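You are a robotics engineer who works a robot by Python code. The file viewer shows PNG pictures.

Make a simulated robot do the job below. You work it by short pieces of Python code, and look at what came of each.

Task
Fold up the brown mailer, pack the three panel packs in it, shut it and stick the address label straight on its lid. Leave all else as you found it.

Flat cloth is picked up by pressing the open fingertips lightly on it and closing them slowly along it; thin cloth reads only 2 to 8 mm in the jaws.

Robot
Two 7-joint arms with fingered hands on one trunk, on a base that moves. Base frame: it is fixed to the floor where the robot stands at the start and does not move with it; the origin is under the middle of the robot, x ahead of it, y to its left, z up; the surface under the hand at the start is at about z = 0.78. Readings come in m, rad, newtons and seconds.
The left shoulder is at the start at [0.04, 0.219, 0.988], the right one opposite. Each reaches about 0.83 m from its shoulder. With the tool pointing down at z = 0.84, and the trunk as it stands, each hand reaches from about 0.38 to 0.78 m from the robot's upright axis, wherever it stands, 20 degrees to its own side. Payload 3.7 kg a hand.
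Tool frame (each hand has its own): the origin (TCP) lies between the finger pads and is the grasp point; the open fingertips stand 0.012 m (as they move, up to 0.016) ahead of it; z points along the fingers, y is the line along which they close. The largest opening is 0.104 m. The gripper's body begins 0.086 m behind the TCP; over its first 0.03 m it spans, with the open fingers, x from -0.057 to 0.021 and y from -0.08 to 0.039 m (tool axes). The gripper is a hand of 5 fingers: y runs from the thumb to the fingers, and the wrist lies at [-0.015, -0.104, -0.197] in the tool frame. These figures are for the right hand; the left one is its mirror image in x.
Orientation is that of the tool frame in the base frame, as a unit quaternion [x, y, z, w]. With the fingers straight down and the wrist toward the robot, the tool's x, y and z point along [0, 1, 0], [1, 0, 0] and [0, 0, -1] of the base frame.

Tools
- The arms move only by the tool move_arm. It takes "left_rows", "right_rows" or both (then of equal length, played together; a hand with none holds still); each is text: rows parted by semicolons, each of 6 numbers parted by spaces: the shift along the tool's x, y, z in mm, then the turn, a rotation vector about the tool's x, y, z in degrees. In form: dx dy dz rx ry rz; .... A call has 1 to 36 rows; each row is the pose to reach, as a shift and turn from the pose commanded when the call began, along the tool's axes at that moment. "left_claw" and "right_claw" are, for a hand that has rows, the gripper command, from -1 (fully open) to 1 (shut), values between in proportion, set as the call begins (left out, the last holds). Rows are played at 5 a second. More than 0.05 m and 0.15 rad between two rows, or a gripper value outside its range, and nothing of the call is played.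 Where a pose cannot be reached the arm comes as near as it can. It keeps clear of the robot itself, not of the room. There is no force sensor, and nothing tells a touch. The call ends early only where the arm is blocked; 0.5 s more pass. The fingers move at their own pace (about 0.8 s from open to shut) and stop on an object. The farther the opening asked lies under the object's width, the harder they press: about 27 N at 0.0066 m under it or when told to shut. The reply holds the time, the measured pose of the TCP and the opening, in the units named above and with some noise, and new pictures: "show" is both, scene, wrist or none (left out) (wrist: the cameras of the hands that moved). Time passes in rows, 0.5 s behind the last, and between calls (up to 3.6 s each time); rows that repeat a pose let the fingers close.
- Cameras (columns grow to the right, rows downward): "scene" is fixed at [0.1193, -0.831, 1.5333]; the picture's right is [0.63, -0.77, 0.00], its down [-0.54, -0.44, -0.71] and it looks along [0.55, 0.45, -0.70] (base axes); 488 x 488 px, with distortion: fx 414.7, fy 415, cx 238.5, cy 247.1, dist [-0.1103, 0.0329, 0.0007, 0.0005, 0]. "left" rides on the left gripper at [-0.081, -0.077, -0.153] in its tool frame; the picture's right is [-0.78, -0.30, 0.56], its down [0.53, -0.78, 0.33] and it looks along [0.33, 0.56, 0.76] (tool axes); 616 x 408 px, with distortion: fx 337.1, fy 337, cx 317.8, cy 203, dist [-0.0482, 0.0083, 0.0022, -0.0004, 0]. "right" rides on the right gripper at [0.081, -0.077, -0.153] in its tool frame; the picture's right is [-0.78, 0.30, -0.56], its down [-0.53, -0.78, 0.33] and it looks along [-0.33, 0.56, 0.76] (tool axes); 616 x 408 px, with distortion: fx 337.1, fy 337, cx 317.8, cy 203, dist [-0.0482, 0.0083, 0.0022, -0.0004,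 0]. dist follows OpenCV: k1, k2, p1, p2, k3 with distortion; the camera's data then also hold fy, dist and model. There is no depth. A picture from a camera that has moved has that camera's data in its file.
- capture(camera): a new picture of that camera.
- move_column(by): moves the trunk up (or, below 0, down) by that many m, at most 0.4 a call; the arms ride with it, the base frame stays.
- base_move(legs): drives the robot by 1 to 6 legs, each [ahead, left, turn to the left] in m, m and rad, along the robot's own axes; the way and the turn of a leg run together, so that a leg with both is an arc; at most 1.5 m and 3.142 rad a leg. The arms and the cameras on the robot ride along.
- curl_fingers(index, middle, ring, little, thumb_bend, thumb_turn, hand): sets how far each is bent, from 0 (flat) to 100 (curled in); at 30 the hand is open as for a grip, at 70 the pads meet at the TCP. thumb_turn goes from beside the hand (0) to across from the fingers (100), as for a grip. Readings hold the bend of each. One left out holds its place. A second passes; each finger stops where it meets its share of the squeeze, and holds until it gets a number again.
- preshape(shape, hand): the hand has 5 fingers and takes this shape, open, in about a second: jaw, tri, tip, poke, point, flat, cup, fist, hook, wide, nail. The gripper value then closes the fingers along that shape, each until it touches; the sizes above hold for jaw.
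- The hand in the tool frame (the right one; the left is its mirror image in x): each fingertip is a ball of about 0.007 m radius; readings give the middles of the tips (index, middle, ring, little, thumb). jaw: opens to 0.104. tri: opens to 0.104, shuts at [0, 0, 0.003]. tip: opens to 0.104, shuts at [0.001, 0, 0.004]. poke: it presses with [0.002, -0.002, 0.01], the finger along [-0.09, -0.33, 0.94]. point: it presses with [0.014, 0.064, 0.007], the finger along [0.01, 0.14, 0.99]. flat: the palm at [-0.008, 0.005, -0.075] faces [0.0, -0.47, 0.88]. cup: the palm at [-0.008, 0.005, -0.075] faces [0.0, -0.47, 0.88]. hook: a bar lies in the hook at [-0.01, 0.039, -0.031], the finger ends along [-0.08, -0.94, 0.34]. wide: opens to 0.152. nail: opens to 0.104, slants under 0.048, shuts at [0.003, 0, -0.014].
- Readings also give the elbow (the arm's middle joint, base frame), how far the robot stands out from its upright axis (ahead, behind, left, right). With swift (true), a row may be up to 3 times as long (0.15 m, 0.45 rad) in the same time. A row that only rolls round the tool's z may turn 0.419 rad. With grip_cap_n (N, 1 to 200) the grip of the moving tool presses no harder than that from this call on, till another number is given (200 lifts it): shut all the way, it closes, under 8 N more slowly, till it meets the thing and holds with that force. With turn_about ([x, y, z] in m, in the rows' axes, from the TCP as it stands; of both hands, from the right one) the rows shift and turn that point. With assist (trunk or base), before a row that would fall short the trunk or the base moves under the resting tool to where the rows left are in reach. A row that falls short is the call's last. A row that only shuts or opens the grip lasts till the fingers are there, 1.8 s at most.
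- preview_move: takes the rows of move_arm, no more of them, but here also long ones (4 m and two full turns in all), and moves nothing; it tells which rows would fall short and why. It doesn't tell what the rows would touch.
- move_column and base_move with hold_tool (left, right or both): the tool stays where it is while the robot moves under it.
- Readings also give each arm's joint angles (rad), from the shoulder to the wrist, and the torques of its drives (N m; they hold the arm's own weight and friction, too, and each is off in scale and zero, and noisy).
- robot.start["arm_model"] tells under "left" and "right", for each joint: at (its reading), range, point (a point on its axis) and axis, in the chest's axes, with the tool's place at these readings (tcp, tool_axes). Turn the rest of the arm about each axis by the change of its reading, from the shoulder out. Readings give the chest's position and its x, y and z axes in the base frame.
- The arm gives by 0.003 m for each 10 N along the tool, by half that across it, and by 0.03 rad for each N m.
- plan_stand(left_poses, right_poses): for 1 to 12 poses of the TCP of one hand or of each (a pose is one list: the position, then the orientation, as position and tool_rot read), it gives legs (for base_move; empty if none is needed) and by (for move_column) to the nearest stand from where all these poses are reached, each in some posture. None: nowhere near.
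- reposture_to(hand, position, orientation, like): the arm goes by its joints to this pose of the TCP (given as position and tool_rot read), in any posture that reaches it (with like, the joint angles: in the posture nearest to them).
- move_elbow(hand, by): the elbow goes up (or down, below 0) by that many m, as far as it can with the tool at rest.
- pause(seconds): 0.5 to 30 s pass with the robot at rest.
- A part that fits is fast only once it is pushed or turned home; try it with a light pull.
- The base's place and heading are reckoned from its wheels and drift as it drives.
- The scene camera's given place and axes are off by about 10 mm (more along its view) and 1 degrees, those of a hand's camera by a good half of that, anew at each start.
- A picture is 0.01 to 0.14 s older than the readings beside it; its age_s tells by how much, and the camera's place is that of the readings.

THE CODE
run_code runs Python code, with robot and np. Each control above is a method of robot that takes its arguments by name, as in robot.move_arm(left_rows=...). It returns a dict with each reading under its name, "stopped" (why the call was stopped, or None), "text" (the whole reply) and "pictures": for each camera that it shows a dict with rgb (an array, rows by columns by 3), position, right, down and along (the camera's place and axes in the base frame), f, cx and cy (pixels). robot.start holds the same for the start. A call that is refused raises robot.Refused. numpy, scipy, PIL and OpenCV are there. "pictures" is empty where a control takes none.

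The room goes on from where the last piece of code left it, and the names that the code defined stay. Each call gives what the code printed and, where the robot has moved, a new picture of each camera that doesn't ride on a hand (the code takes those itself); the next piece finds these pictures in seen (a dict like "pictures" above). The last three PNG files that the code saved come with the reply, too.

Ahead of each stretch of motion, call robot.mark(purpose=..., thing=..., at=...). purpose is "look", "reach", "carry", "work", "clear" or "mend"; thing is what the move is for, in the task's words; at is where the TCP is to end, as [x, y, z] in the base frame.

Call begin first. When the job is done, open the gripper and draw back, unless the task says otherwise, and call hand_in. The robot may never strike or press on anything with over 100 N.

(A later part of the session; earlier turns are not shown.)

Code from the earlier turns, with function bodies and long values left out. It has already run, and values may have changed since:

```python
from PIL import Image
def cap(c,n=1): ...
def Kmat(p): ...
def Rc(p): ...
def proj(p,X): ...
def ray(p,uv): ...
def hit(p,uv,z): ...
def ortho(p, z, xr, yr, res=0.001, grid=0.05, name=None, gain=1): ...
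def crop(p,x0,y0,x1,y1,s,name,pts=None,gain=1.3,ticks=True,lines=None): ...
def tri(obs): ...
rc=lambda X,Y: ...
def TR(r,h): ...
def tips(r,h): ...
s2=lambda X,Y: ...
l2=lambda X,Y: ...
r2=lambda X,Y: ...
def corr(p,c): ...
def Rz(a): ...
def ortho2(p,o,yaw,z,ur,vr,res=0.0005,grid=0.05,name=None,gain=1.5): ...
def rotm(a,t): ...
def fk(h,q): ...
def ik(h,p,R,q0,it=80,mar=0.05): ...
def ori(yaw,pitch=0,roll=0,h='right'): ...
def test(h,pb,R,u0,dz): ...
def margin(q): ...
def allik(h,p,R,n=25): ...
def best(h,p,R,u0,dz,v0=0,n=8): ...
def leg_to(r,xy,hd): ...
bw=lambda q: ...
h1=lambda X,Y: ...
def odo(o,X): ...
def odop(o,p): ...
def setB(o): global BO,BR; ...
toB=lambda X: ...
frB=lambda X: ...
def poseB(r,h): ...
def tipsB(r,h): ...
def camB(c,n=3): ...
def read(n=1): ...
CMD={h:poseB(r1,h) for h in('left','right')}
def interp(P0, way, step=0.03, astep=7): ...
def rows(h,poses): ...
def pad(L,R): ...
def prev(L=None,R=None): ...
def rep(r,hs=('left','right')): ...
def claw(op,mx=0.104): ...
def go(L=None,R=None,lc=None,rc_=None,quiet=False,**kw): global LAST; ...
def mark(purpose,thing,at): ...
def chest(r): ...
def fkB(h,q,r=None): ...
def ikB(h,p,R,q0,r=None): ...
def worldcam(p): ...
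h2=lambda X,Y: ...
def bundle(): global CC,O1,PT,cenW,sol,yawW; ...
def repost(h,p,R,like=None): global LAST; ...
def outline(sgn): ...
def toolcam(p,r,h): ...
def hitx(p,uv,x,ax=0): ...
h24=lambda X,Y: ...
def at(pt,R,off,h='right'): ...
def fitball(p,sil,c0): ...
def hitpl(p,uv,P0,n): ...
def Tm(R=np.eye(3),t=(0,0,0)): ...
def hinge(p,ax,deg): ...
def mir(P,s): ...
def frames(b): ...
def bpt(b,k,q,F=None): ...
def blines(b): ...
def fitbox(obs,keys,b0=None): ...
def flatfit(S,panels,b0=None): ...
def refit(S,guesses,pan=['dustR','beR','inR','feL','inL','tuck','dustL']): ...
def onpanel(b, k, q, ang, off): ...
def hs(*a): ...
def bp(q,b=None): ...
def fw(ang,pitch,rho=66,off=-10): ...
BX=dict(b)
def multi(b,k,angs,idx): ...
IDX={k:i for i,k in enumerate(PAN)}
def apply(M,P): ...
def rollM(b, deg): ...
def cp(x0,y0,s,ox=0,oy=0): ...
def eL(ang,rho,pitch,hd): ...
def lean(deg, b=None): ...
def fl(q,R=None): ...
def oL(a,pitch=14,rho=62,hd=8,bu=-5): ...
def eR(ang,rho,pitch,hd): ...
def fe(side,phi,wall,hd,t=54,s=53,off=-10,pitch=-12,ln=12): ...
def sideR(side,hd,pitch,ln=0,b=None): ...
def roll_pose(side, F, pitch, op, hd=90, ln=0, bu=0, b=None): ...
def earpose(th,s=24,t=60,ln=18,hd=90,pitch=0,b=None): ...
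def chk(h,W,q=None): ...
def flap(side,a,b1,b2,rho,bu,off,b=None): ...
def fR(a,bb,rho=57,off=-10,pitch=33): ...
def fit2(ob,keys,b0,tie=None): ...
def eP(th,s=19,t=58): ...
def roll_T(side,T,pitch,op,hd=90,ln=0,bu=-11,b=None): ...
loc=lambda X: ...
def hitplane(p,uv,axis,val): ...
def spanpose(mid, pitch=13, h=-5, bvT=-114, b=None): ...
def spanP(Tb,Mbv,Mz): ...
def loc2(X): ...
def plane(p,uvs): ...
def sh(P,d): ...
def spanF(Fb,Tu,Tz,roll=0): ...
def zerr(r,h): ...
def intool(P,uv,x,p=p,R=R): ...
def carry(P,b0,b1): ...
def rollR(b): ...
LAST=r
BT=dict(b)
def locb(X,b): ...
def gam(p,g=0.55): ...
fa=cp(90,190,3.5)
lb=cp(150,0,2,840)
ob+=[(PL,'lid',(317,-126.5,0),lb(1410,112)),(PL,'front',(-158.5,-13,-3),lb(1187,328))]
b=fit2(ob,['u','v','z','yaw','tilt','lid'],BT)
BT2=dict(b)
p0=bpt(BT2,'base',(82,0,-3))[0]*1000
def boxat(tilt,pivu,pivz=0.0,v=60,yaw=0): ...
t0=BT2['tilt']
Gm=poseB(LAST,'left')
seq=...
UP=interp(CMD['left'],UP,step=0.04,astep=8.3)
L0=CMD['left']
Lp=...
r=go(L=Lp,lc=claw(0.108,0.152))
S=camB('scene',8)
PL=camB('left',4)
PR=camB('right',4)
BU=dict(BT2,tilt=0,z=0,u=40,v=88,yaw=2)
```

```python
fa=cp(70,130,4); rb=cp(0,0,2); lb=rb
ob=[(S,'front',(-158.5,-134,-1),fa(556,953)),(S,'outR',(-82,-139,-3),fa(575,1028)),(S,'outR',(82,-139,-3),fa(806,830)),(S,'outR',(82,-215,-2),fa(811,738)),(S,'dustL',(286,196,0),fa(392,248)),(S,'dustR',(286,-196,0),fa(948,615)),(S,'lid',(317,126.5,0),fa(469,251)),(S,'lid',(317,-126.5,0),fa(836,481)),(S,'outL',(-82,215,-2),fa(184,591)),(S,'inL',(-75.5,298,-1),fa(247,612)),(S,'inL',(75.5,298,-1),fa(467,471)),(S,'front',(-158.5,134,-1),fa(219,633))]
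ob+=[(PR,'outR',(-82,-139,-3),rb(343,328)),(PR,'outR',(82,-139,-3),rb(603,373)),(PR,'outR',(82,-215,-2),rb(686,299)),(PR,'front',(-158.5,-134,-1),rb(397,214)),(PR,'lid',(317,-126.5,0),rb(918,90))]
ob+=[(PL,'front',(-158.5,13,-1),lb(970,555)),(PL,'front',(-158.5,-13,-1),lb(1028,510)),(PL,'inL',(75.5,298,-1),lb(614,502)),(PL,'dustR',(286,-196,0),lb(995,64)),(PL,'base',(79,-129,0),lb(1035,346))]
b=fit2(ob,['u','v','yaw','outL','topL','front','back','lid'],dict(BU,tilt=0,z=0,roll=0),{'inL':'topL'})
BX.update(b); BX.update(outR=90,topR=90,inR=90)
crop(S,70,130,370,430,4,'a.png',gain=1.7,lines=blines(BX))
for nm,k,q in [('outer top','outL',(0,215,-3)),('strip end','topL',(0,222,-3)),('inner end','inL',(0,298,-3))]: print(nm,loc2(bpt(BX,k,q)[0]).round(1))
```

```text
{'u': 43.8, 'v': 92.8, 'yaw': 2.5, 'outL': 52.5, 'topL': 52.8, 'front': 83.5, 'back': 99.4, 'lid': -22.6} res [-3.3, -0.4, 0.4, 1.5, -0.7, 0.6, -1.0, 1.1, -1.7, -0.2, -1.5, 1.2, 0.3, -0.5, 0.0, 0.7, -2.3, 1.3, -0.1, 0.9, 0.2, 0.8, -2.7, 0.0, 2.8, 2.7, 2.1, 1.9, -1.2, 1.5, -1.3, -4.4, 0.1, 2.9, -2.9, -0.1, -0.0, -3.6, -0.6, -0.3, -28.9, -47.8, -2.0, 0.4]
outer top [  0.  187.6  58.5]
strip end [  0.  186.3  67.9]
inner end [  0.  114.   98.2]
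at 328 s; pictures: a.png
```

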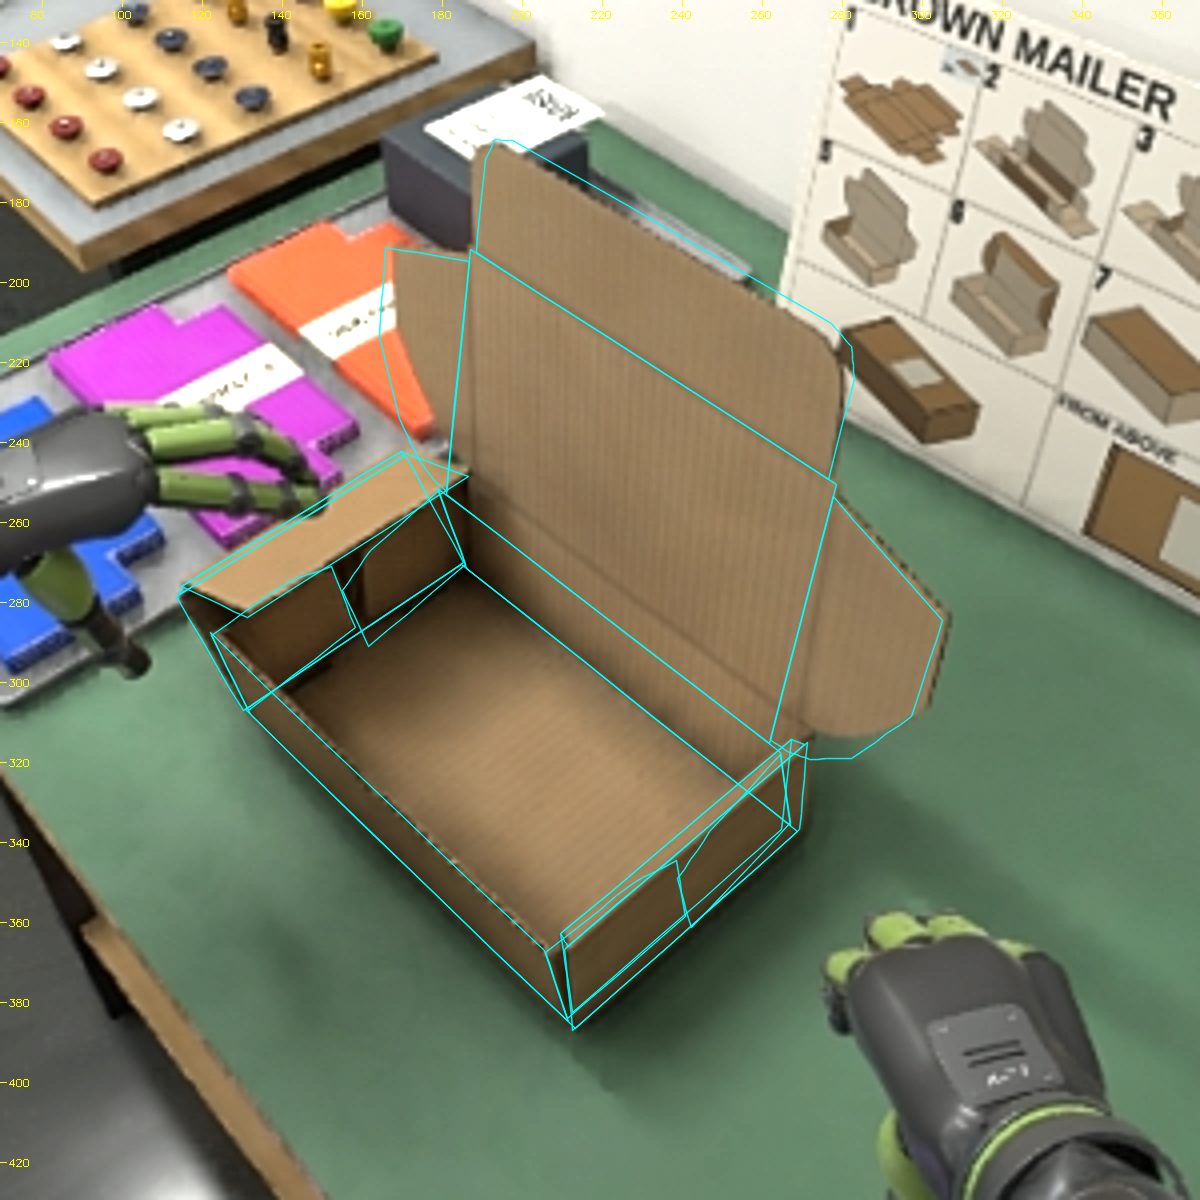

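```python
ob[-2]=(PL,'dustR',(229,-196,0),lb(995,64))
ob+=[(PL,'lid',(158.5,-126.5,0),lb(962,242)),(S,'lid',(158.5,-126.5,0),fa(803,722))]
b=fit2(ob,['u','v','yaw','outL','topL','front','back','lid'],dict(BX,back=88,lid=-9),{'inL':'topL'})
BX.update(b)
for nm,k,q in [('outer top','outL',(0,215,-3)),('strip end','topL',(0,222,-3)),('inner end','inL',(0,298,-3))]: print(nm,loc2(bpt(BX,k,q)[0]).round(1))
Lpre=roll_T('L',(208,46),40,0.06,82)
Lhi=roll_T('L',(205,120),36,0.06,66)
Lp=interp(CMD['left'],[Lhi+(8,),Lpre+(4,)])
RR=sideR('R',88,0); Rg=(bp((-12,-138,42)),RR); Rhi=(bp((-14,-140,112)),RR)
Rp=interp(CMD['right'],[Rhi+(6,),Rg+(4,)])
ROLL=[roll_T('L',T,p,0.06,hd) for T,p,hd in [((186,42),40,84),((175,47),40,86),((164,50),39,88),((154,51),36,90),((152,49),28,90)]]
q=chk('left',Lp[1::2]+ROLL); chk('right',Rp[1::2]); prev(L=Lp+ROLL,R=Rp)
for P in Lp+ROLL: print('thumb',loc2(P[0]+P[1]@[0,-0.037,0.0035]).round(0),'mid',loc2(P[0]+P[1]@[0.011,0.037,0.004]).round(0),'little',loc2(P[0]+P[1]@[0.043,0.037,-0.012]).round(0))
```

```text
{'u': 43.5, 'v': 92.0, 'yaw': 2.2, 'outL': 51.6, 'topL': 53.1, 'front': 83.9, 'back': 84.9, 'lid': -0.1} res [-3.5, -0.1, 0.0, 2.0, -0.6, 1.3, -0.3, 2.2, -0.4, -1.8, -0.4, -0.0, -0.0, -1.6, -0.4, 0.1, -2.1, 1.2, -0.2, 0.6, 0.3, 0.8, -2.3, -0.1, 1.6, 2.8, 1.6, 2.7, -1.1, 3.2, -2.0, -4.4, 3.2, -0.9, -2.9, -0.5, 0.1, -4.0, -0.5, -0.2, -1.5, -4.6, -0.5, -0.0, -0.4, -0.0, -1.8, 0.1]
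outer top [  0.  188.5  57.7]
strip end [  0.  187.3  67.1]
inner end [  0.  115.2  97.9]
[-36. 199. 156.] [ 1.64  1.2  -1.75  2.21  0.35 -0.57  1.28] e 0.0000 m 0.30 elb [-374.  541.  290.]
[-11. 223. 152.] [ 1.95  1.18 -2.15  1.97  0.73 -0.08  0.9 ] e 0.0001 m 0.42 elb [-377.  540.  326.]
[ 13. 247. 148.] [ 2.14  1.   -2.51  1.66  0.54  0.44  1.15] e 0.0000 m 0.06 elb [-347.  514.  369.]
[ 37. 271. 145.] [ 2.01  0.86 -2.51  1.26  0.47  0.89  1.22] e 0.0001 m 0.05 elb [-305.  485.  362.]
[ 33. 273. 109.] [ 1.82  0.79 -2.45  1.06  0.48  1.12  1.15] e 0.0000 m 0.11 elb [-280.  469.  328.]
[ 29. 274.  72.] [ 1.63  0.69 -2.4   0.78  0.5   1.38  1.1 ] e 0.0001 m 0.16 elb [-254.  442.  285.]
[ 29. 252.  68.] [ 1.62  0.65 -2.4   0.79  0.5   1.37  1.1 ] e 0.0000 m 0.17 elb [-247.  432.  283.]
[ 29. 240.  73.] [ 1.62  0.62 -2.39  0.77  0.49  1.39  1.11] e 0.0000 m 0.17 elb [-243.  425.  284.]
[ 28. 229.  76.] [ 1.63  0.59 -2.4   0.77  0.48  1.4   1.12] e 0.0000 m 0.17 elb [-238.  417.  287.]
[ 28. 218.  76.] [ 1.66  0.56 -2.42  0.77  0.44  1.39  1.14] e 0.0000 m 0.14 elb [-232.  408.  294.]
[ 28. 212.  69.] [ 1.74  0.54 -2.49  0.85  0.37  1.28  1.17] e 0.0000 m 0.08 elb [-231.  403.  317.]
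[  12. -156.  124.] [ 1.31  0.8  -1.1   1.35  1.89 -1.2  -0.8 ] e 0.0002 m 0.81 elb [-288. -401.  236.]
[  23. -102.  118.] [ 1.39  0.59 -1.15  1.17  1.86 -1.31 -0.9 ] e 0.0000 m 0.69 elb [-245. -347.  245.]
[ 35. -48. 112.] [ 1.46  0.34 -1.21  0.91  1.84 -1.43 -1.05] e 0.0000 m 0.57 elb [-211. -277.  260.]
[ 36. -47.  77.] [ 1.4   0.34 -1.22  0.9   1.83 -1.39 -1.09] e 0.0001 m 0.62 elb [-213. -276.  243.]
[ 37. -46.  42.] [ 1.35  0.33 -1.23  0.88  1.82 -1.34 -1.13] e 0.0001 m 0.67 elb [-215. -272.  226.]
every row is in reach
left fingertips at the last pose, as now bent (base frame): [[0.484, -0.336, 0.881], [0.502, -0.338, 0.88], [0.518, -0.339, 0.883], [0.534, -0.328, 0.899], [0.5, -0.228, 0.825]]
right fingertips at the last pose, as now bent (base frame): [[0.464, -0.505, 0.822], [0.481, -0.508, 0.822], [0.496, -0.509, 0.826], [0.512, -0.509, 0.838], [0.46, -0.576, 0.823]]
thumb [-114.  110.  134.] mid [-53.  96. 176.] little [-49. 129. 189.]
thumb [-100.  124.  132.] mid [-41. 104. 174.] little [-34. 136. 187.]
thumb [-85. 138. 130.] mid [-30. 112. 172.] little [-19. 143. 185.]
thumb [-71. 152. 128.] mid [-18. 120. 170.] little [ -4. 150. 183.]
thumb [-56. 166. 126.] mid [ -7. 128. 169.] little [ 10. 157. 182.]
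thumb [-41. 179. 124.] mid [  3. 137. 167.] little [ 24. 163. 180.]
thumb [-26. 192. 122.] mid [ 14. 146. 165.] little [ 36. 170. 178.]
thumb [-11. 205. 120.] mid [ 24. 155. 163.] little [ 49. 176. 176.]
thumb [-11. 206. 101.] mid [ 20. 154. 146.] little [ 47. 174. 158.]
thumb [-11. 207.  83.] mid [ 16. 153. 128.] little [ 44. 172. 141.]
thumb [-11. 207.  64.] mid [ 12. 153. 111.] little [ 41. 170. 123.]
thumb [-11. 208.  46.] mid [  8. 153.  93.] little [ 38. 168. 105.]
thumb [-11. 186.  42.] mid [  6. 130.  89.] little [ 37. 144. 101.]
thumb [-11. 175.  47.] mid [  4. 119.  94.] little [ 35. 131. 106.]
thumb [-11. 164.  50.] mid [  2. 107.  96.] little [ 34. 118. 109.]
thumb [-11. 154.  51.] mid [ 0. 94. 94.] little [ 32. 103. 107.]
thumb [-11. 152.  49.] mid [ 0. 86. 83.] little [32. 94. 97.]
at 328 s; pictures: scene
```

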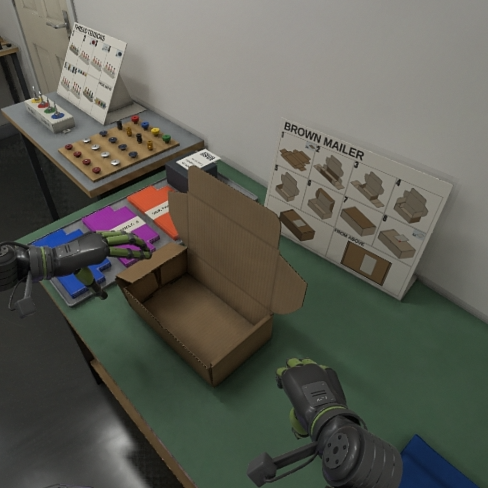

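```python
Lm=roll_T('L',(150,135),10,0.06,42,bu=-80); Lhi=roll_T('L',(205,122),18,0.06,72,bu=-22); Lpre=roll_T('L',(209,62),38,0.06,82)
Lp=interp(CMD['left'],[Lm+(5,),Lhi+(4,),Lpre+(4,)])
RR=sideR('R',94,0); Rg=(bp((-10,-139,42)),RR); Rhi=(bp((-14,-140,112)),sideR('R',90,0))
Rp=interp(CMD['right'],[Rhi+(7,),Rg+(4,)])
q=chk('left',Lp[1::2]+[Lpre]+ROLL); prev(L=Lp+ROLL,R=Rp)
mark('mend','mailer left side wall',Lpre[0])
r=go(L=Lp,R=Rp,lc=claw(0.06,0.152),rc_=claw(0.045),grip_cap_n=200); print(r['left_fingertips'])
r=go(R=[Rg,(Rg[0]-[0,0,0.003],RR)],rc_=1)
print([loc2(x).round(1) for x in tipsB(r,'right')]); print([loc2(x).round(1) for x in tipsB(r,'left')])
S=camB('scene',6); PL=camB('left',4); PR=camB('right',4)
crop(S,70,130,370,430,3.5,'a.png',gain=1.7,lines=blines(BX))
Image.fromarray(hs(crop(PL,100,0,616,408,1.8,None,gain=1.4,lines=[blines(BX)[IDX[k]] for k in ('front','outL','inL')]),crop(PR,150,0,616,408,1.8,None,gain=1.6,lines=[blines(BX)[IDX[k]] for k in ('front','outR','inL','base')]))).save('b.png')
```

```text
[-42. 191. 154.] [ 1.76  1.11 -1.78  2.2   0.69 -0.76  1.1 ] e 0.0001 m 0.31 elb [-350.  527.  311.]
[-24. 208. 148.] [ 1.93  1.05 -1.93  1.96  1.32 -0.61  0.49] e 0.0000 m 0.55 elb [-341.  518.  340.]
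[ -5. 228. 143.] [ 1.87  1.01 -1.88  1.71  1.91 -0.65 -0.25] e 0.0000 m 0.69 elb [-330.  512.  333.]
[ 15. 252. 139.] [ 1.67  0.98 -1.68  1.42  2.31 -0.87 -0.9 ] e 0.0000 m 0.55 elb [-315.  504.  302.]
[ 26. 266. 124.] [ 1.52  0.92 -1.55  1.16  2.53 -1.07 -1.29] e 0.0001 m 0.33 elb [-299.  492.  275.]
[ 28. 271. 100.] [ 1.36  0.86 -1.45  0.97  2.71 -1.22 -1.55] e 0.0000 m 0.15 elb [-290.  479.  241.]
[ 29. 274.  88.] [ 1.3   0.8  -1.4   0.83  2.79 -1.33 -1.67] e 0.0000 m 0.08 elb [-282.  466.  225.]
[ 29. 252.  68.] [ 1.25  0.74 -1.39  0.79  2.81 -1.35 -1.72] e 0.0001 m 0.05 elb [-273.  452.  211.]
[ 29. 240.  73.] [ 1.27  0.72 -1.4   0.77  2.8  -1.37 -1.71] e 0.0000 m 0.06 elb [-267.  445.  213.]
[ 28. 229.  76.] [ 1.29  0.69 -1.41  0.76  2.78 -1.38 -1.7 ] e 0.0000 m 0.08 elb [-260.  438.  216.]
[ 28. 218.  76.] [ 1.32  0.66 -1.44  0.77  2.74 -1.38 -1.68] e 0.0000 m 0.12 elb [-254.  431.  223.]
[ 28. 212.  69.] [ 1.38  0.67 -1.51  0.85  2.65 -1.3  -1.6 ] e 0.0000 m 0.21 elb [-252.  433.  237.]
every row is in reach
left fingertips at the last pose, as now bent (base frame): [[0.484, -0.336, 0.881], [0.502, -0.338, 0.88], [0.518, -0.339, 0.883], [0.534, -0.328, 0.899], [0.5, -0.228, 0.825]]
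right fingertips at the last pose, as now bent (base frame): [[0.462, -0.507, 0.822], [0.479, -0.507, 0.822], [0.495, -0.507, 0.826], [0.51, -0.505, 0.838], [0.465, -0.578, 0.823]]
left p [ 31.8 274.9  87.7] err [2.4 1.1 0.2] [-0.  -0.2  0.2] open 0.0595 q [ 1.21  0.8  -1.19  0.85  2.62 -1.35 -1.6 ] elb [-284.  463.  209.]
   tips [[31.4, 243.0, 108.1], [47.2, 245.8, 108.3], [63.8, 250.4, 112.3], [77.7, 259.5, 121.3], [26.3, 303.0, 62.2]] tq [15.7  5.4  3.3  2.1  1.5 -0.  -0.1]
right p [ 38.4 -49.5  41.2] err [-0.4 -2.2 -0.8] [-0.1 -0.2 -0.3] open 0.0449 q [ 1.36  0.29 -1.21  0.8   1.82 -1.42 -1.26] elb [-212. -262.  230.]
   tips [[29.5, -19.6, 37.4], [46.2, -20.0, 38.3], [62.1, -17.4, 41.2], [77.3, -13.2, 53.2], [41.3, -79.6, 37.9]] tq [18.4  0.3  4.7  2.   0.8  0.3  0. ]
[[-0.006, 0.0372, 0.0032], [0.01, 0.0374, 0.0032], [0.0272, 0.0386, -0.0008], [0.0425, 0.039, -0.0118], [-0.0004, -0.0383, 0.0024]]
right p [ 39.6 -49.3  39.7] err [ 0.8 -2.   0.7] [ 0.2 -0.4 -0.2] open 0.004 q [ 1.36  0.29 -1.21  0.79  1.82 -1.41 -1.26] elb [-210. -261.  225.]
   tips [[30.9, -40.3, 36.0], [49.7, -40.0, 35.9], [65.7, -41.0, 39.5], [81.4, -40.1, 53.2], [38.3, -59.5, 37.8]] tq [15.7  0.   3.1  1.2  0.2 -0.2  0.1]
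[array([ -17.7, -131.7,   36. ]), array([   1.1, -132.1,   35.9]), array([  17.1, -133.7,   39.5]), array([  32.8, -133.4,   53.2]), array([ -11. , -151.2,   37.8])]
[array([ -6.6, 151.7, 108.2]), array([  9.3, 153.8, 108.4]), array([ 26.1, 157.8, 112.4]), array([ 40.3, 166.4, 121.4]), array([ -9.4, 211.8,  62.3])]
at 334 s; pictures: scene, a.png, b.png
```

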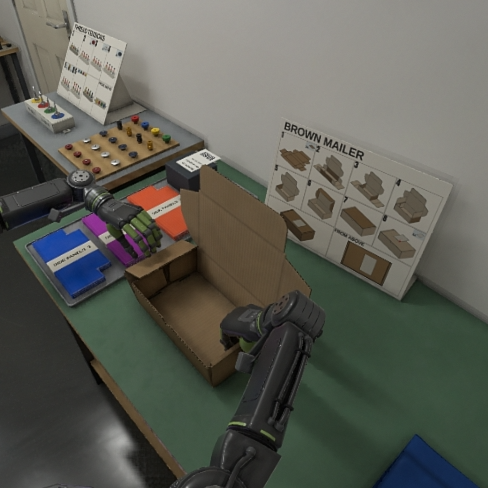

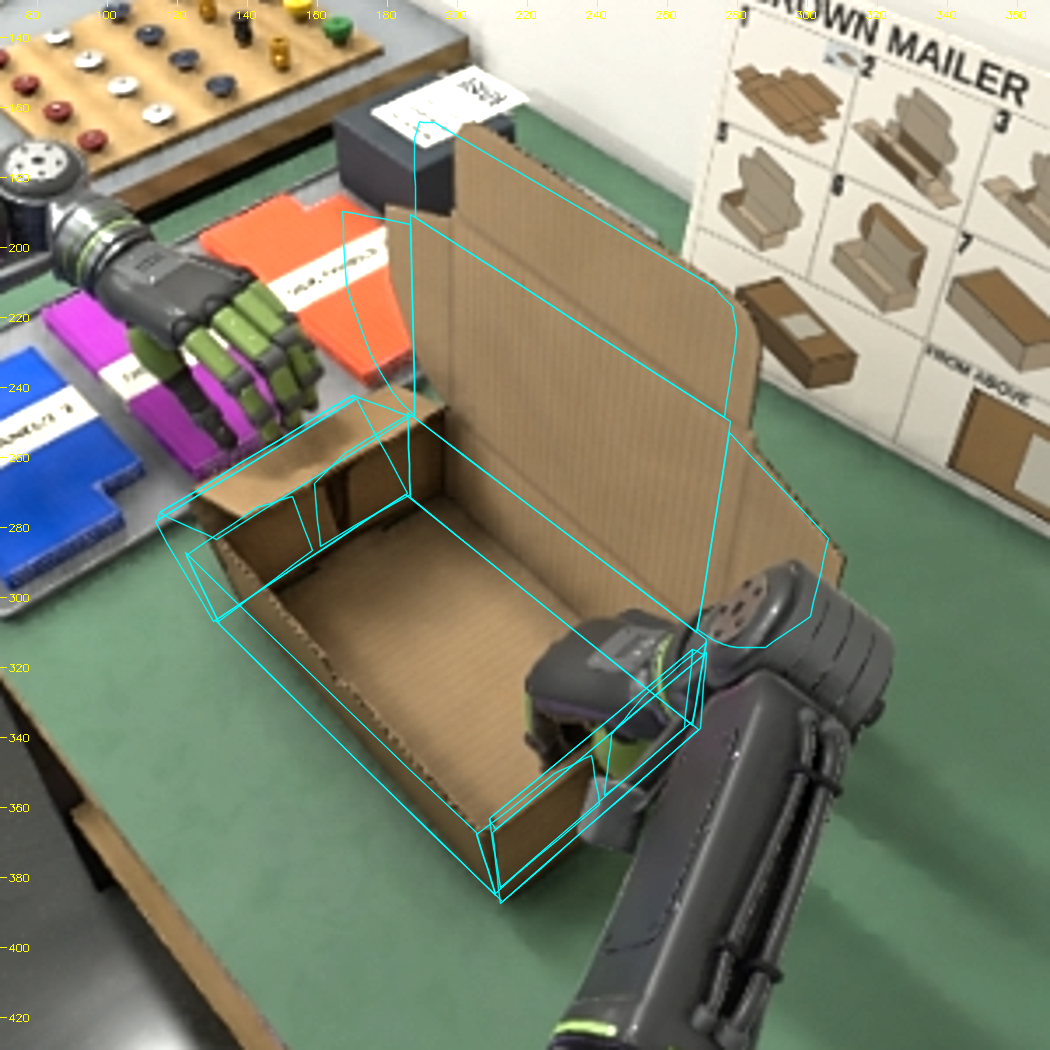

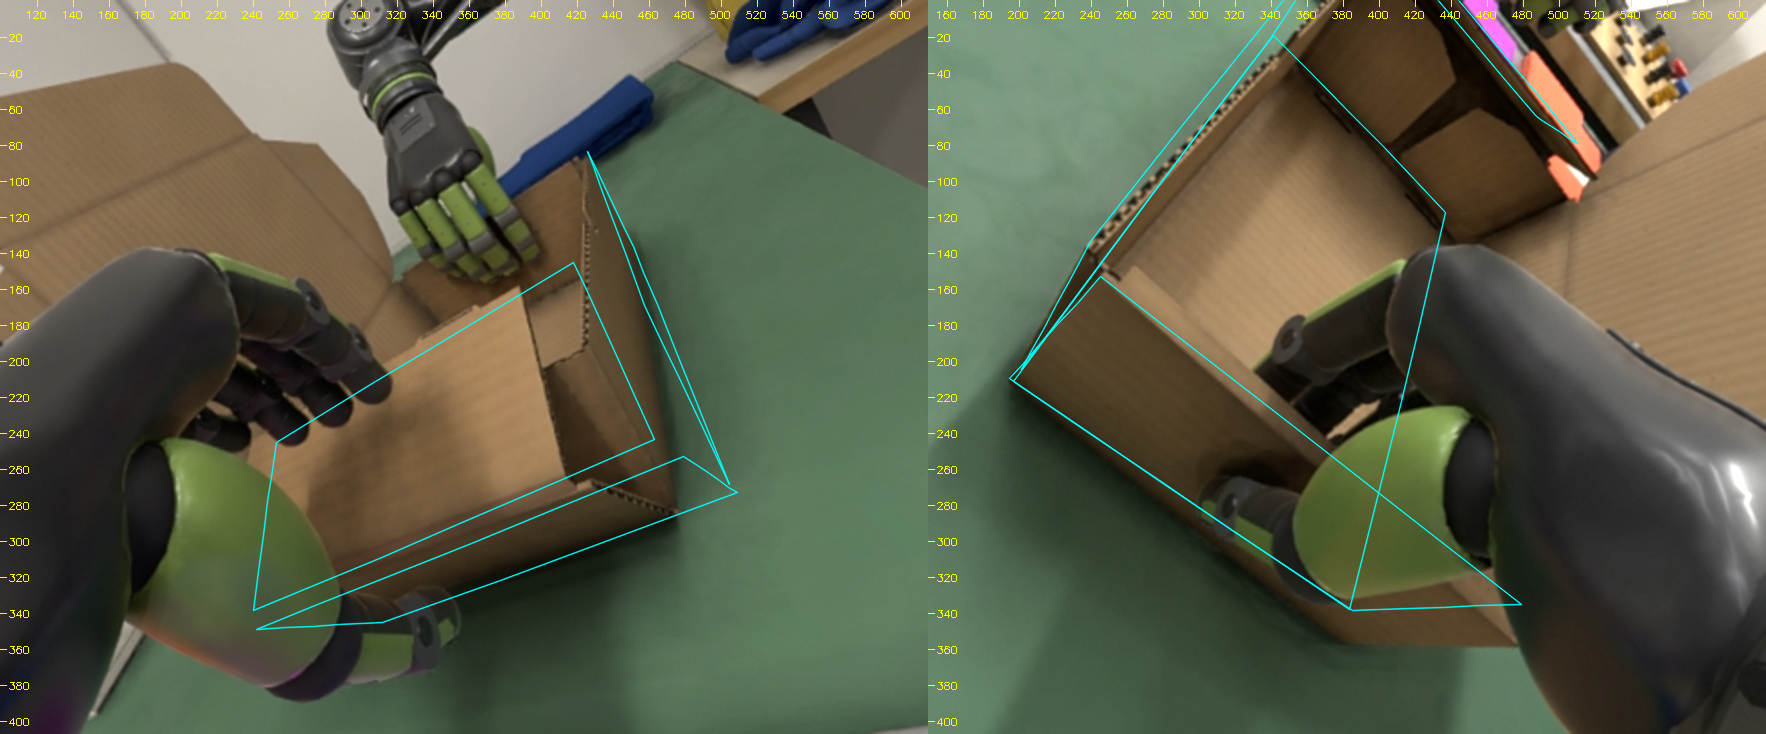

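```python
fa=cp(70,130,3.5); lb=cp(100,0,1.8); rb=cp(150,0,1.8,928)
ob=[(S,'front',(-158.5,-134,-1),fa(480,833)),(S,'outR',(-82,-139,-3),fa(496,902)),(S,'dustL',(286,196,0),fa(385,206)),(S,'dustR',(286,-196,0),fa(846,556)),(S,'lid',(317,126.5,0),fa(451,211)),(S,'lid',(317,-126.5,0),fa(750,432)),(S,'outL',(-82,215,-2),fa(189,498)),(S,'inL',(-75.5,298,-1),fa(249,517)),(S,'inL',(75.5,298,-1),fa(446,406)),(S,'front',(-158.5,134,-1),fa(223,538))]
ob+=[(PR,'outR',(-82,-139,-3),rb(1011,377)),(PR,'outR',(82,-139,-3),rb(1345,642)),(PR,'front',(-158.5,-134,-1),rb(1090,252)),(PR,'base',(-60,131.3,0),rb(1315,92)),(PR,'base',(-26.3,131.3,0),rb(1352,133)),(PR,'base',(26.3,131.3,0),rb(1406,192)),(PR,'inL',(75.5,298,-1),rb(1597,178))]
ob+=[(PL,'front',(-158.5,134,-1),lb(584,350)),(PL,'front',(-158.5,-134,-1),lb(585,160)),(PL,'inL',(-75.5,298,-1),lb(522,287)),(PL,'outL',(-82,215,-2),lb(592,484)),(PL,'outL',(-82,139,-3),lb(678,517))]
b=fit2(ob,['u','v','yaw','outL','topL','front','back','lid'],dict(BX,yaw=-2,u=55,v=86),{'inL':'topL'})
BX.update(b); print([loc2(x).round(1) for x in tipsB(LAST,'right')]); print([loc2(x).round(1) for x in tipsB(LAST,'left')])
ROLL=[roll_T('L',T,p,0.06,hd,bu=-16) for T,p,hd in [((203,48),38,78),((186,43),38,78),((175,47),38,80),((164,50),37,82),((155,51),34,85),((153,49),27,88)]]
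W1=roll_T('L',(153,45),8,0.052,90,bu=-14); W2=roll_T('L',(154,39),0,0.036,90,bu=-14)
chk('left',ROLL+[W1,W2]); prev(L=ROLL+[W1,W2])
```

```text
{'u': 55.4, 'v': 86.0, 'yaw': -1.8, 'outL': 54.0, 'topL': 52.4, 'front': 84.5, 'back': 82.9, 'lid': 3.3} res [-0.4, -1.0, 2.9, 0.8, 0.1, -0.7, -0.3, -0.2, -0.5, -0.2, 0.4, 0.4, -0.1, 1.2, -0.7, 2.1, 0.4, 1.6, -2.5, -0.9, -1.5, 6.6, 0.1, 3.2, 4.3, -3.1, 1.2, -0.2, 1.2, -0.5, 1.6, -0.1, 1.5, 1.7, -0.2, -7.4, -0.4, -4.0, 0.3, -1.8, 0.3, 1.0, 1.0, 1.9]
[array([ -20.4, -127. ,   36. ]), array([  -1.7, -126.1,   35.9]), array([  14.4, -126.5,   39.5]), array([  30. , -125.1,   53.2]), array([ -12.4, -146. ,   37.8])]
[array([-29.3, 156.5, 108.2]), array([-13.6, 159.7, 108.4]), array([  2.9, 164.8, 112.4]), array([ 16.4, 174.4, 121.4]), array([-36.4, 216.3,  62.3])]
[ 51. 263.  74.] [ 1.23  0.67 -1.2   0.66  2.61 -1.4  -1.65] e 0.0001 m 0.25 elb [-260.  436.  204.]
[ 50. 246.  69.] [ 1.21  0.67 -1.2   0.72  2.61 -1.35 -1.64] e 0.0000 m 0.25 elb [-261.  437.  200.]
[ 49. 235.  73.] [ 1.23  0.65 -1.21  0.71  2.6  -1.37 -1.63] e 0.0000 m 0.26 elb [-256.  430.  202.]
[ 48. 223.  75.] [ 1.25  0.62 -1.22  0.7   2.59 -1.38 -1.62] e 0.0000 m 0.28 elb [-250.  423.  205.]
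[ 46. 213.  75.] [ 1.28  0.58 -1.26  0.67  2.55 -1.42 -1.62] e 0.0001 m 0.31 elb [-242.  412.  212.]
[ 44. 208.  69.] [ 1.34  0.55 -1.32  0.66  2.47 -1.44 -1.59] e 0.0000 m 0.39 elb [-233.  402.  225.]
[ 45. 207.  53.] [ 1.45  0.52 -1.49  0.76  2.26 -1.37 -1.45] e 0.0000 m 0.60 elb [-223.  392.  252.]
[ 46. 215.  42.] [ 1.49  0.5  -1.56  0.8   2.17 -1.35 -1.39] e 0.0000 m 0.66 elb [-221.  388.  261.]
every row is in reach
left fingertips at the last pose, as now bent (base frame): [[0.501, -0.316, 0.823], [0.518, -0.319, 0.823], [0.533, -0.323, 0.827], [0.548, -0.326, 0.839], [0.519, -0.243, 0.824]]
at 334 s; pictures: scene
```

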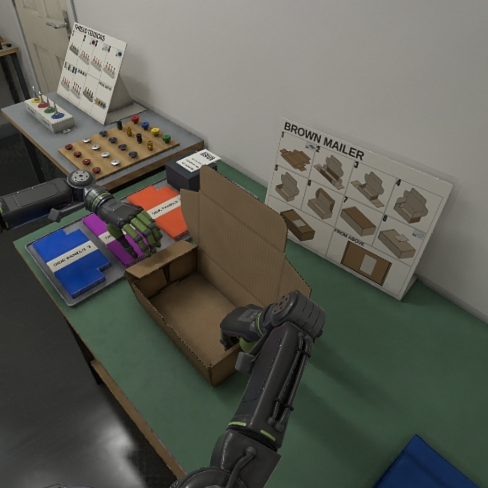

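```python
cl=lambda op: claw(op,0.152)
r=go(L=ROLL); print([loc2(x).round(1) for x in tipsB(r,'left')])
if zerr(r,'left')[2]<3.2:
  r=go(L=interp(CMD['left'],[W1+(3,)]),lc=cl(0.052)); print([loc2(x).round(1) for x in tipsB(r,'left')])
  if zerr(r,'left')[2]<3.5:
    r=go(L=interp(CMD['left'],[W2+(2,)]),lc=cl(0.036)); print([loc2(x).round(1) for x in tipsB(r,'left')])
rep(r,['right'])
S=camB('scene',6); PL=camB('left',4); PR=camB('right',4)
b=dict(BX,outL=90)
Image.fromarray(hs(crop(S,90,200,290,400,4,None,gain=1.7,lines=[blines(b)[IDX[k]] for k in ('front','outL','back')]),crop(PR,280,0,560,200,4,None,gain=2.4))).save('a.png')
crop(PL,100,0,616,408,1.8,'b.png',gain=1.4,lines=[blines(b)[IDX[k]] for k in ('front','outL')])
```

```text
left p [ 47.  210.1  68.8] err [ 2.6  2.  -0.1] [ 0.4 -0.2  0.1] open 0.06 q [ 1.28  0.52 -1.13  0.64  2.3  -1.48 -1.57] elb [-235.  395.  214.]
   tips [[41.2, 175.3, 82.6], [57.2, 175.2, 82.8], [74.3, 176.0, 86.9], [89.6, 180.7, 97.0], [46.5, 243.2, 49.5]] tq [17.4  2.8  2.4  2.9  1.5 -0.  -0.1]
[array([-17.1,  88.9,  82.6]), array([-1.1, 89.3, 82.8]), array([16. , 90.6, 86.9]), array([31.1, 95.8, 97. ]), array([-14. , 156.9,  49.5])]
left p [ 46.9 209.2  55.5] err [1.6 2.1 2.5] [ 0.3 -0.3  0.1] open 0.035 q [ 1.38  0.5  -1.27  0.75  2.07 -1.44 -1.42] elb [-229.  386.  238.]
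   tips [[40.2, 187.6, 55.8], [56.9, 184.3, 55.8], [73.7, 187.4, 58.3], [88.4, 186.8, 70.3], [46.9, 230.0, 50.4]] tq [15.9  0.4  2.4  2.3  1.2  0.2 -0.2]
[array([-18.5, 101.1,  55.8]), array([-1.7, 98.4, 55.8]), array([ 15. , 102. ,  58.3]), array([ 29.7, 101.9,  70.3]), array([-13.2, 143.7,  50.4])]
left p [ 48.6 215.5  42. ] err [ 3.   0.2 -0.5] [0.1 0.  0.1] open 0.0343 q [ 1.44  0.49 -1.4   0.78  2.04 -1.41 -1.37] elb [-223.  386.  249.]
   tips [[41.6, 192.7, 38.3], [58.5, 190.8, 38.9], [75.1, 192.4, 42.5], [90.1, 191.3, 53.6], [48.6, 236.9, 40.3]] tq [16.7  3.3  2.9  0.4  0.6  0.  -0.2]
[array([-17.2, 106.3,  38.3]), array([ -0.2, 104.9,  38.9]), array([ 16.3, 107. ,  42.5]), array([ 31.3, 106.4,  53.6]), array([-11.6, 150.7,  40.3])]
right p [ 39.2 -49.5  39.2] err [ 0.3 -2.2  0.2] [ 0.  -0.3 -0.5] open 0.0039 q [ 1.36  0.3  -1.21  0.8   1.82 -1.42 -1.25] elb [-211. -265.  227.]
   tips [[29.3, -41.4, 35.7], [49.6, -41.9, 35.7], [66.4, -41.7, 39.7], [81.0, -40.4, 52.6], [38.0, -59.9, 37.3]] tq [15.7  0.1  3.2  1.7  0.4  0.2  0. ]
at 338 s; pictures: scene, a.png, b.png
```

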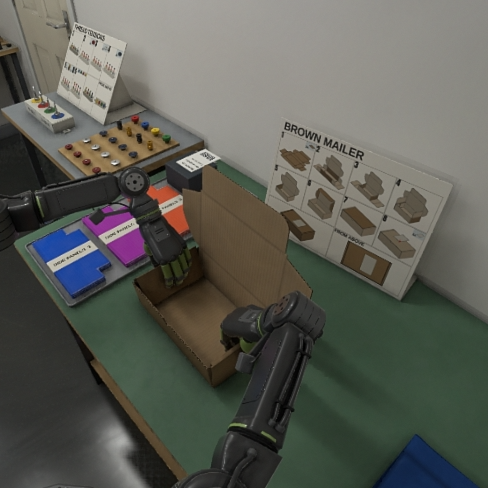

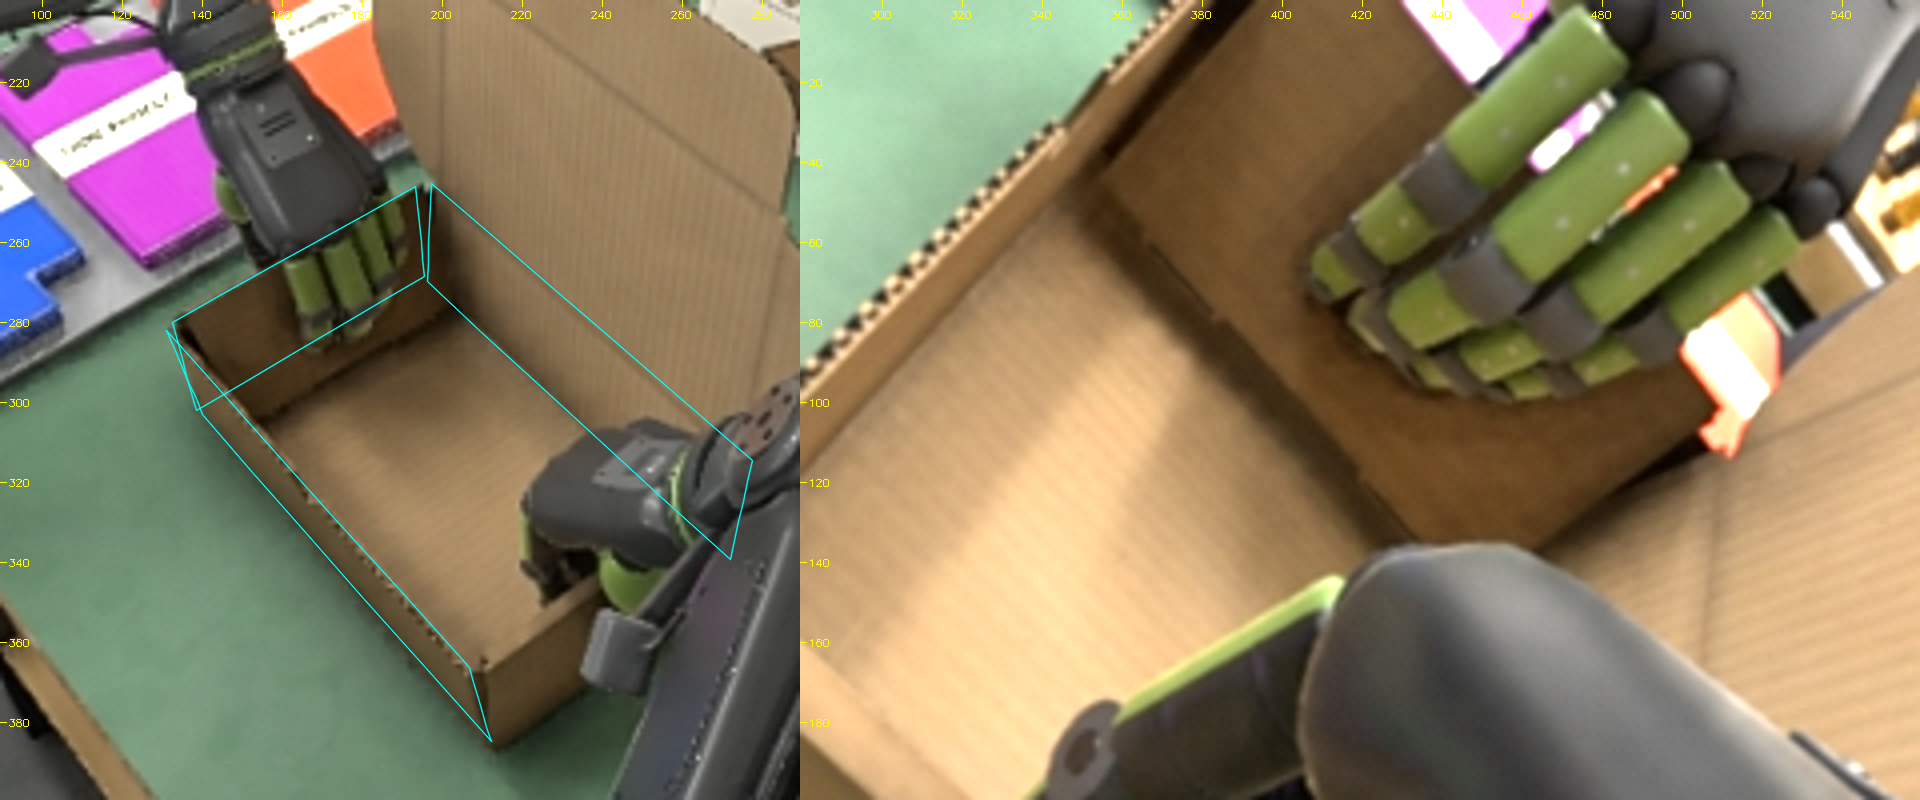

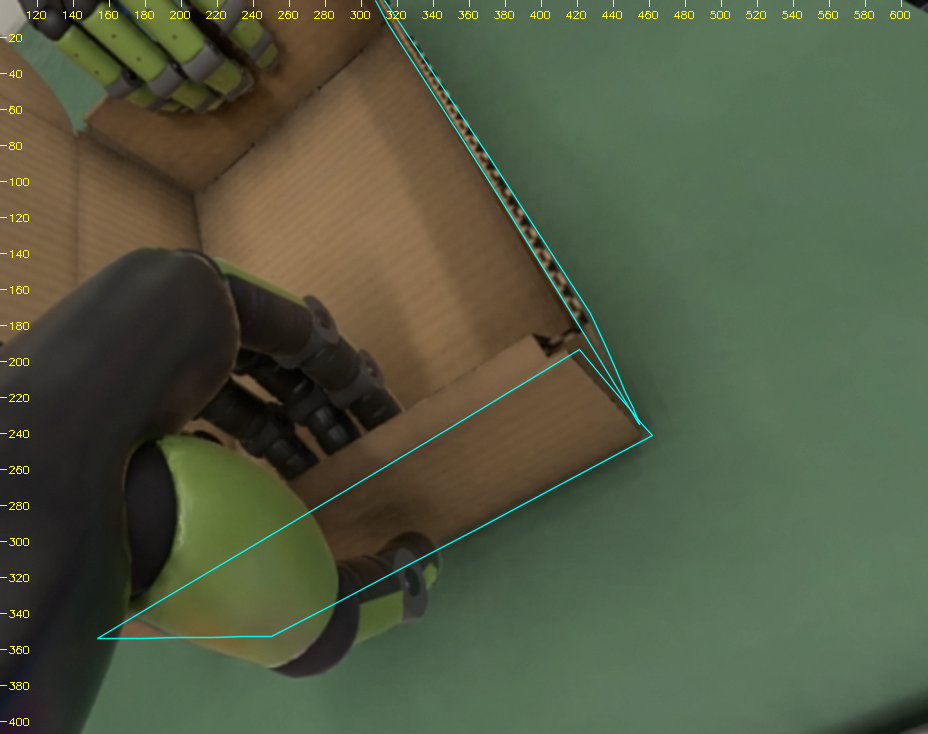

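```python
W4=(bp((-13,136,42)),sideR('L',90,2)); W6=(bp((-13,142,44)),sideR('L',90,7))
r=go(L=[W4]*3+interp(W4,[W6+(3,)])+[W6],lc=1); print([loc2(x).round(1) for x in tipsB(r,'left')]); rep(r,['right'])
PR=camB('right',8); PL=camB('left',4)
Image.fromarray(hs(crop(gam(PR,0.7),320,0,520,160,5,None,gain=2),crop(PL,240,100,480,330,3.5,None,gain=1.8))).save('a.png')
```

```text
left p [ 49.8 229.6  43.3] err [ 2.8  1.3 -0.7] [ 0.4 -0.1 -0. ] open 0.0163 q [ 1.4   0.51 -1.33  0.7   2.11 -1.46 -1.48] elb [-227.  387.  237.]
   tips [[43.0, 210.9, 41.7], [60.1, 208.5, 42.8], [77.0, 208.2, 45.3], [91.1, 207.4, 58.2], [49.2, 228.5, 43.3]] tq [18.9  1.5  3.2  1.1  1.5  0.3 -0.1]
[array([-16.4, 124.5,  41.7]), array([  0.7, 122.6,  42.8]), array([ 17.6, 122.9,  45.3]), array([ 31.8, 122.5,  58.2]), array([-10.8, 142.3,  43.3])]
right p [ 39.5 -49.   41.2] err [ 0.6 -1.7  2.2] [ 0.1 -0.5 -0.8] open 0.0041 q [ 1.36  0.3  -1.21  0.81  1.82 -1.41 -1.25] elb [-214. -262.  223.]
   tips [[28.0, -41.6, 38.7], [50.0, -41.5, 37.7], [66.8, -41.5, 41.8], [81.3, -40.2, 54.7], [38.9, -59.2, 39.6]] tq [16.5  0.3  3.5  1.4  0.4 -0.3 -0.2]
at 340 s; pictures: scene, a.png
```

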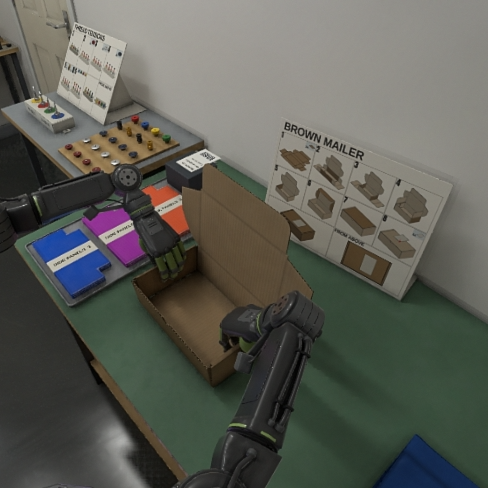

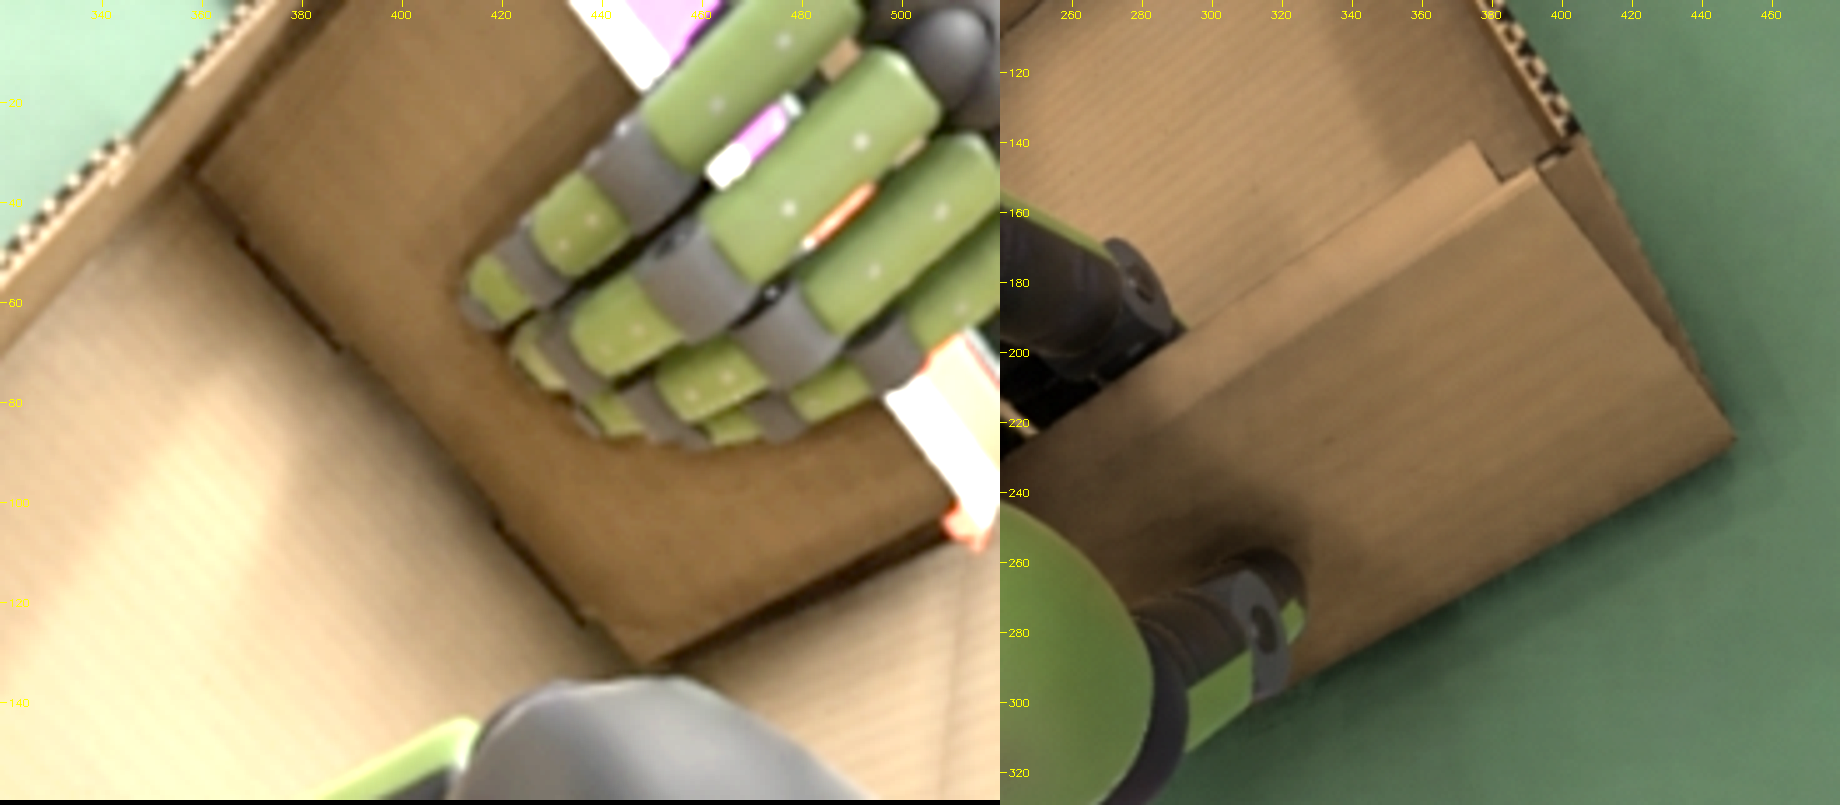

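```python
W7=(bp((-13,139,32)),sideR('L',90,-5))
r=go(L=interp(CMD['left'],[W7+(4,)])); print([loc2(x).round(1) for x in tipsB(r,'left')]); rep(r,['right']); print(r['text'][-420:])
PR=camB('right',8); PL=camB('left',4)
Image.fromarray(hs(crop(gam(PR,0.7),320,0,520,160,5,None,gain=2),crop(PL,240,100,480,330,3.5,None,gain=1.8))).save('a.png')
```

```text
left p [ 49.5 228.   40. ] err [2.6 2.7 8. ] [-0.4 -0.4  0.3] open 0.0146 q [ 1.44  0.48 -1.41  0.78  1.97 -1.42 -1.35] elb [-221.  383.  251.]
   tips [[43.8, 211.4, 36.6], [60.1, 210.3, 36.7], [75.4, 209.0, 39.2], [90.9, 207.7, 51.3], [49.6, 229.0, 39.1]] tq [11.7 -3.8  1.2  1.3  0.7  0.6 -0.1]
[array([-15.7, 125. ,  36.6]), array([  0.7, 124.4,  36.7]), array([ 16. , 123.6,  39.2]), array([ 31.5, 122.8,  51.3]), array([-10.4, 142.8,  39.1])]
right p [ 38.1 -49.9  39.6] err [-0.7 -2.6  0.6] [-0.1 -0.5 -0.3] open 0.0044 q [ 1.36  0.29 -1.21  0.79  1.82 -1.42 -1.26] elb [-214. -261.  227.]
   tips [[31.6, -41.6, 37.2], [46.6, -42.3, 36.7], [65.3, -42.1, 40.2], [79.9, -40.7, 53.1], [38.9, -60.0, 37.2]] tq [16.8 -1.2  3.4  1.7  0.7 -0.   0. ]
s: [16.75, -1.18, 3.43, 1.66, 0.67, -0.03, 0.03]
right_elbow: [0.1881, -0.7173, 1.0112]
left joints allow a turn about the tool's z of: [0.175, -3.491]
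trunk travel left (down, up): [-0.308, 0.163]
robot x, y, heading: [-0.1049, -0.3768, -0.144]
stands out: [0.666, 0.396, 0.415, 0.367]
chest position: [-0.1039, -0.3766, 1.0672]
chest axes: [[0.9892, -0.1464, -0.0011], [0.1464, 0.9892, -0.0008], [0.0012, 0.0007, 1.0]]
at 342 s; pictures: scene, a.png
```

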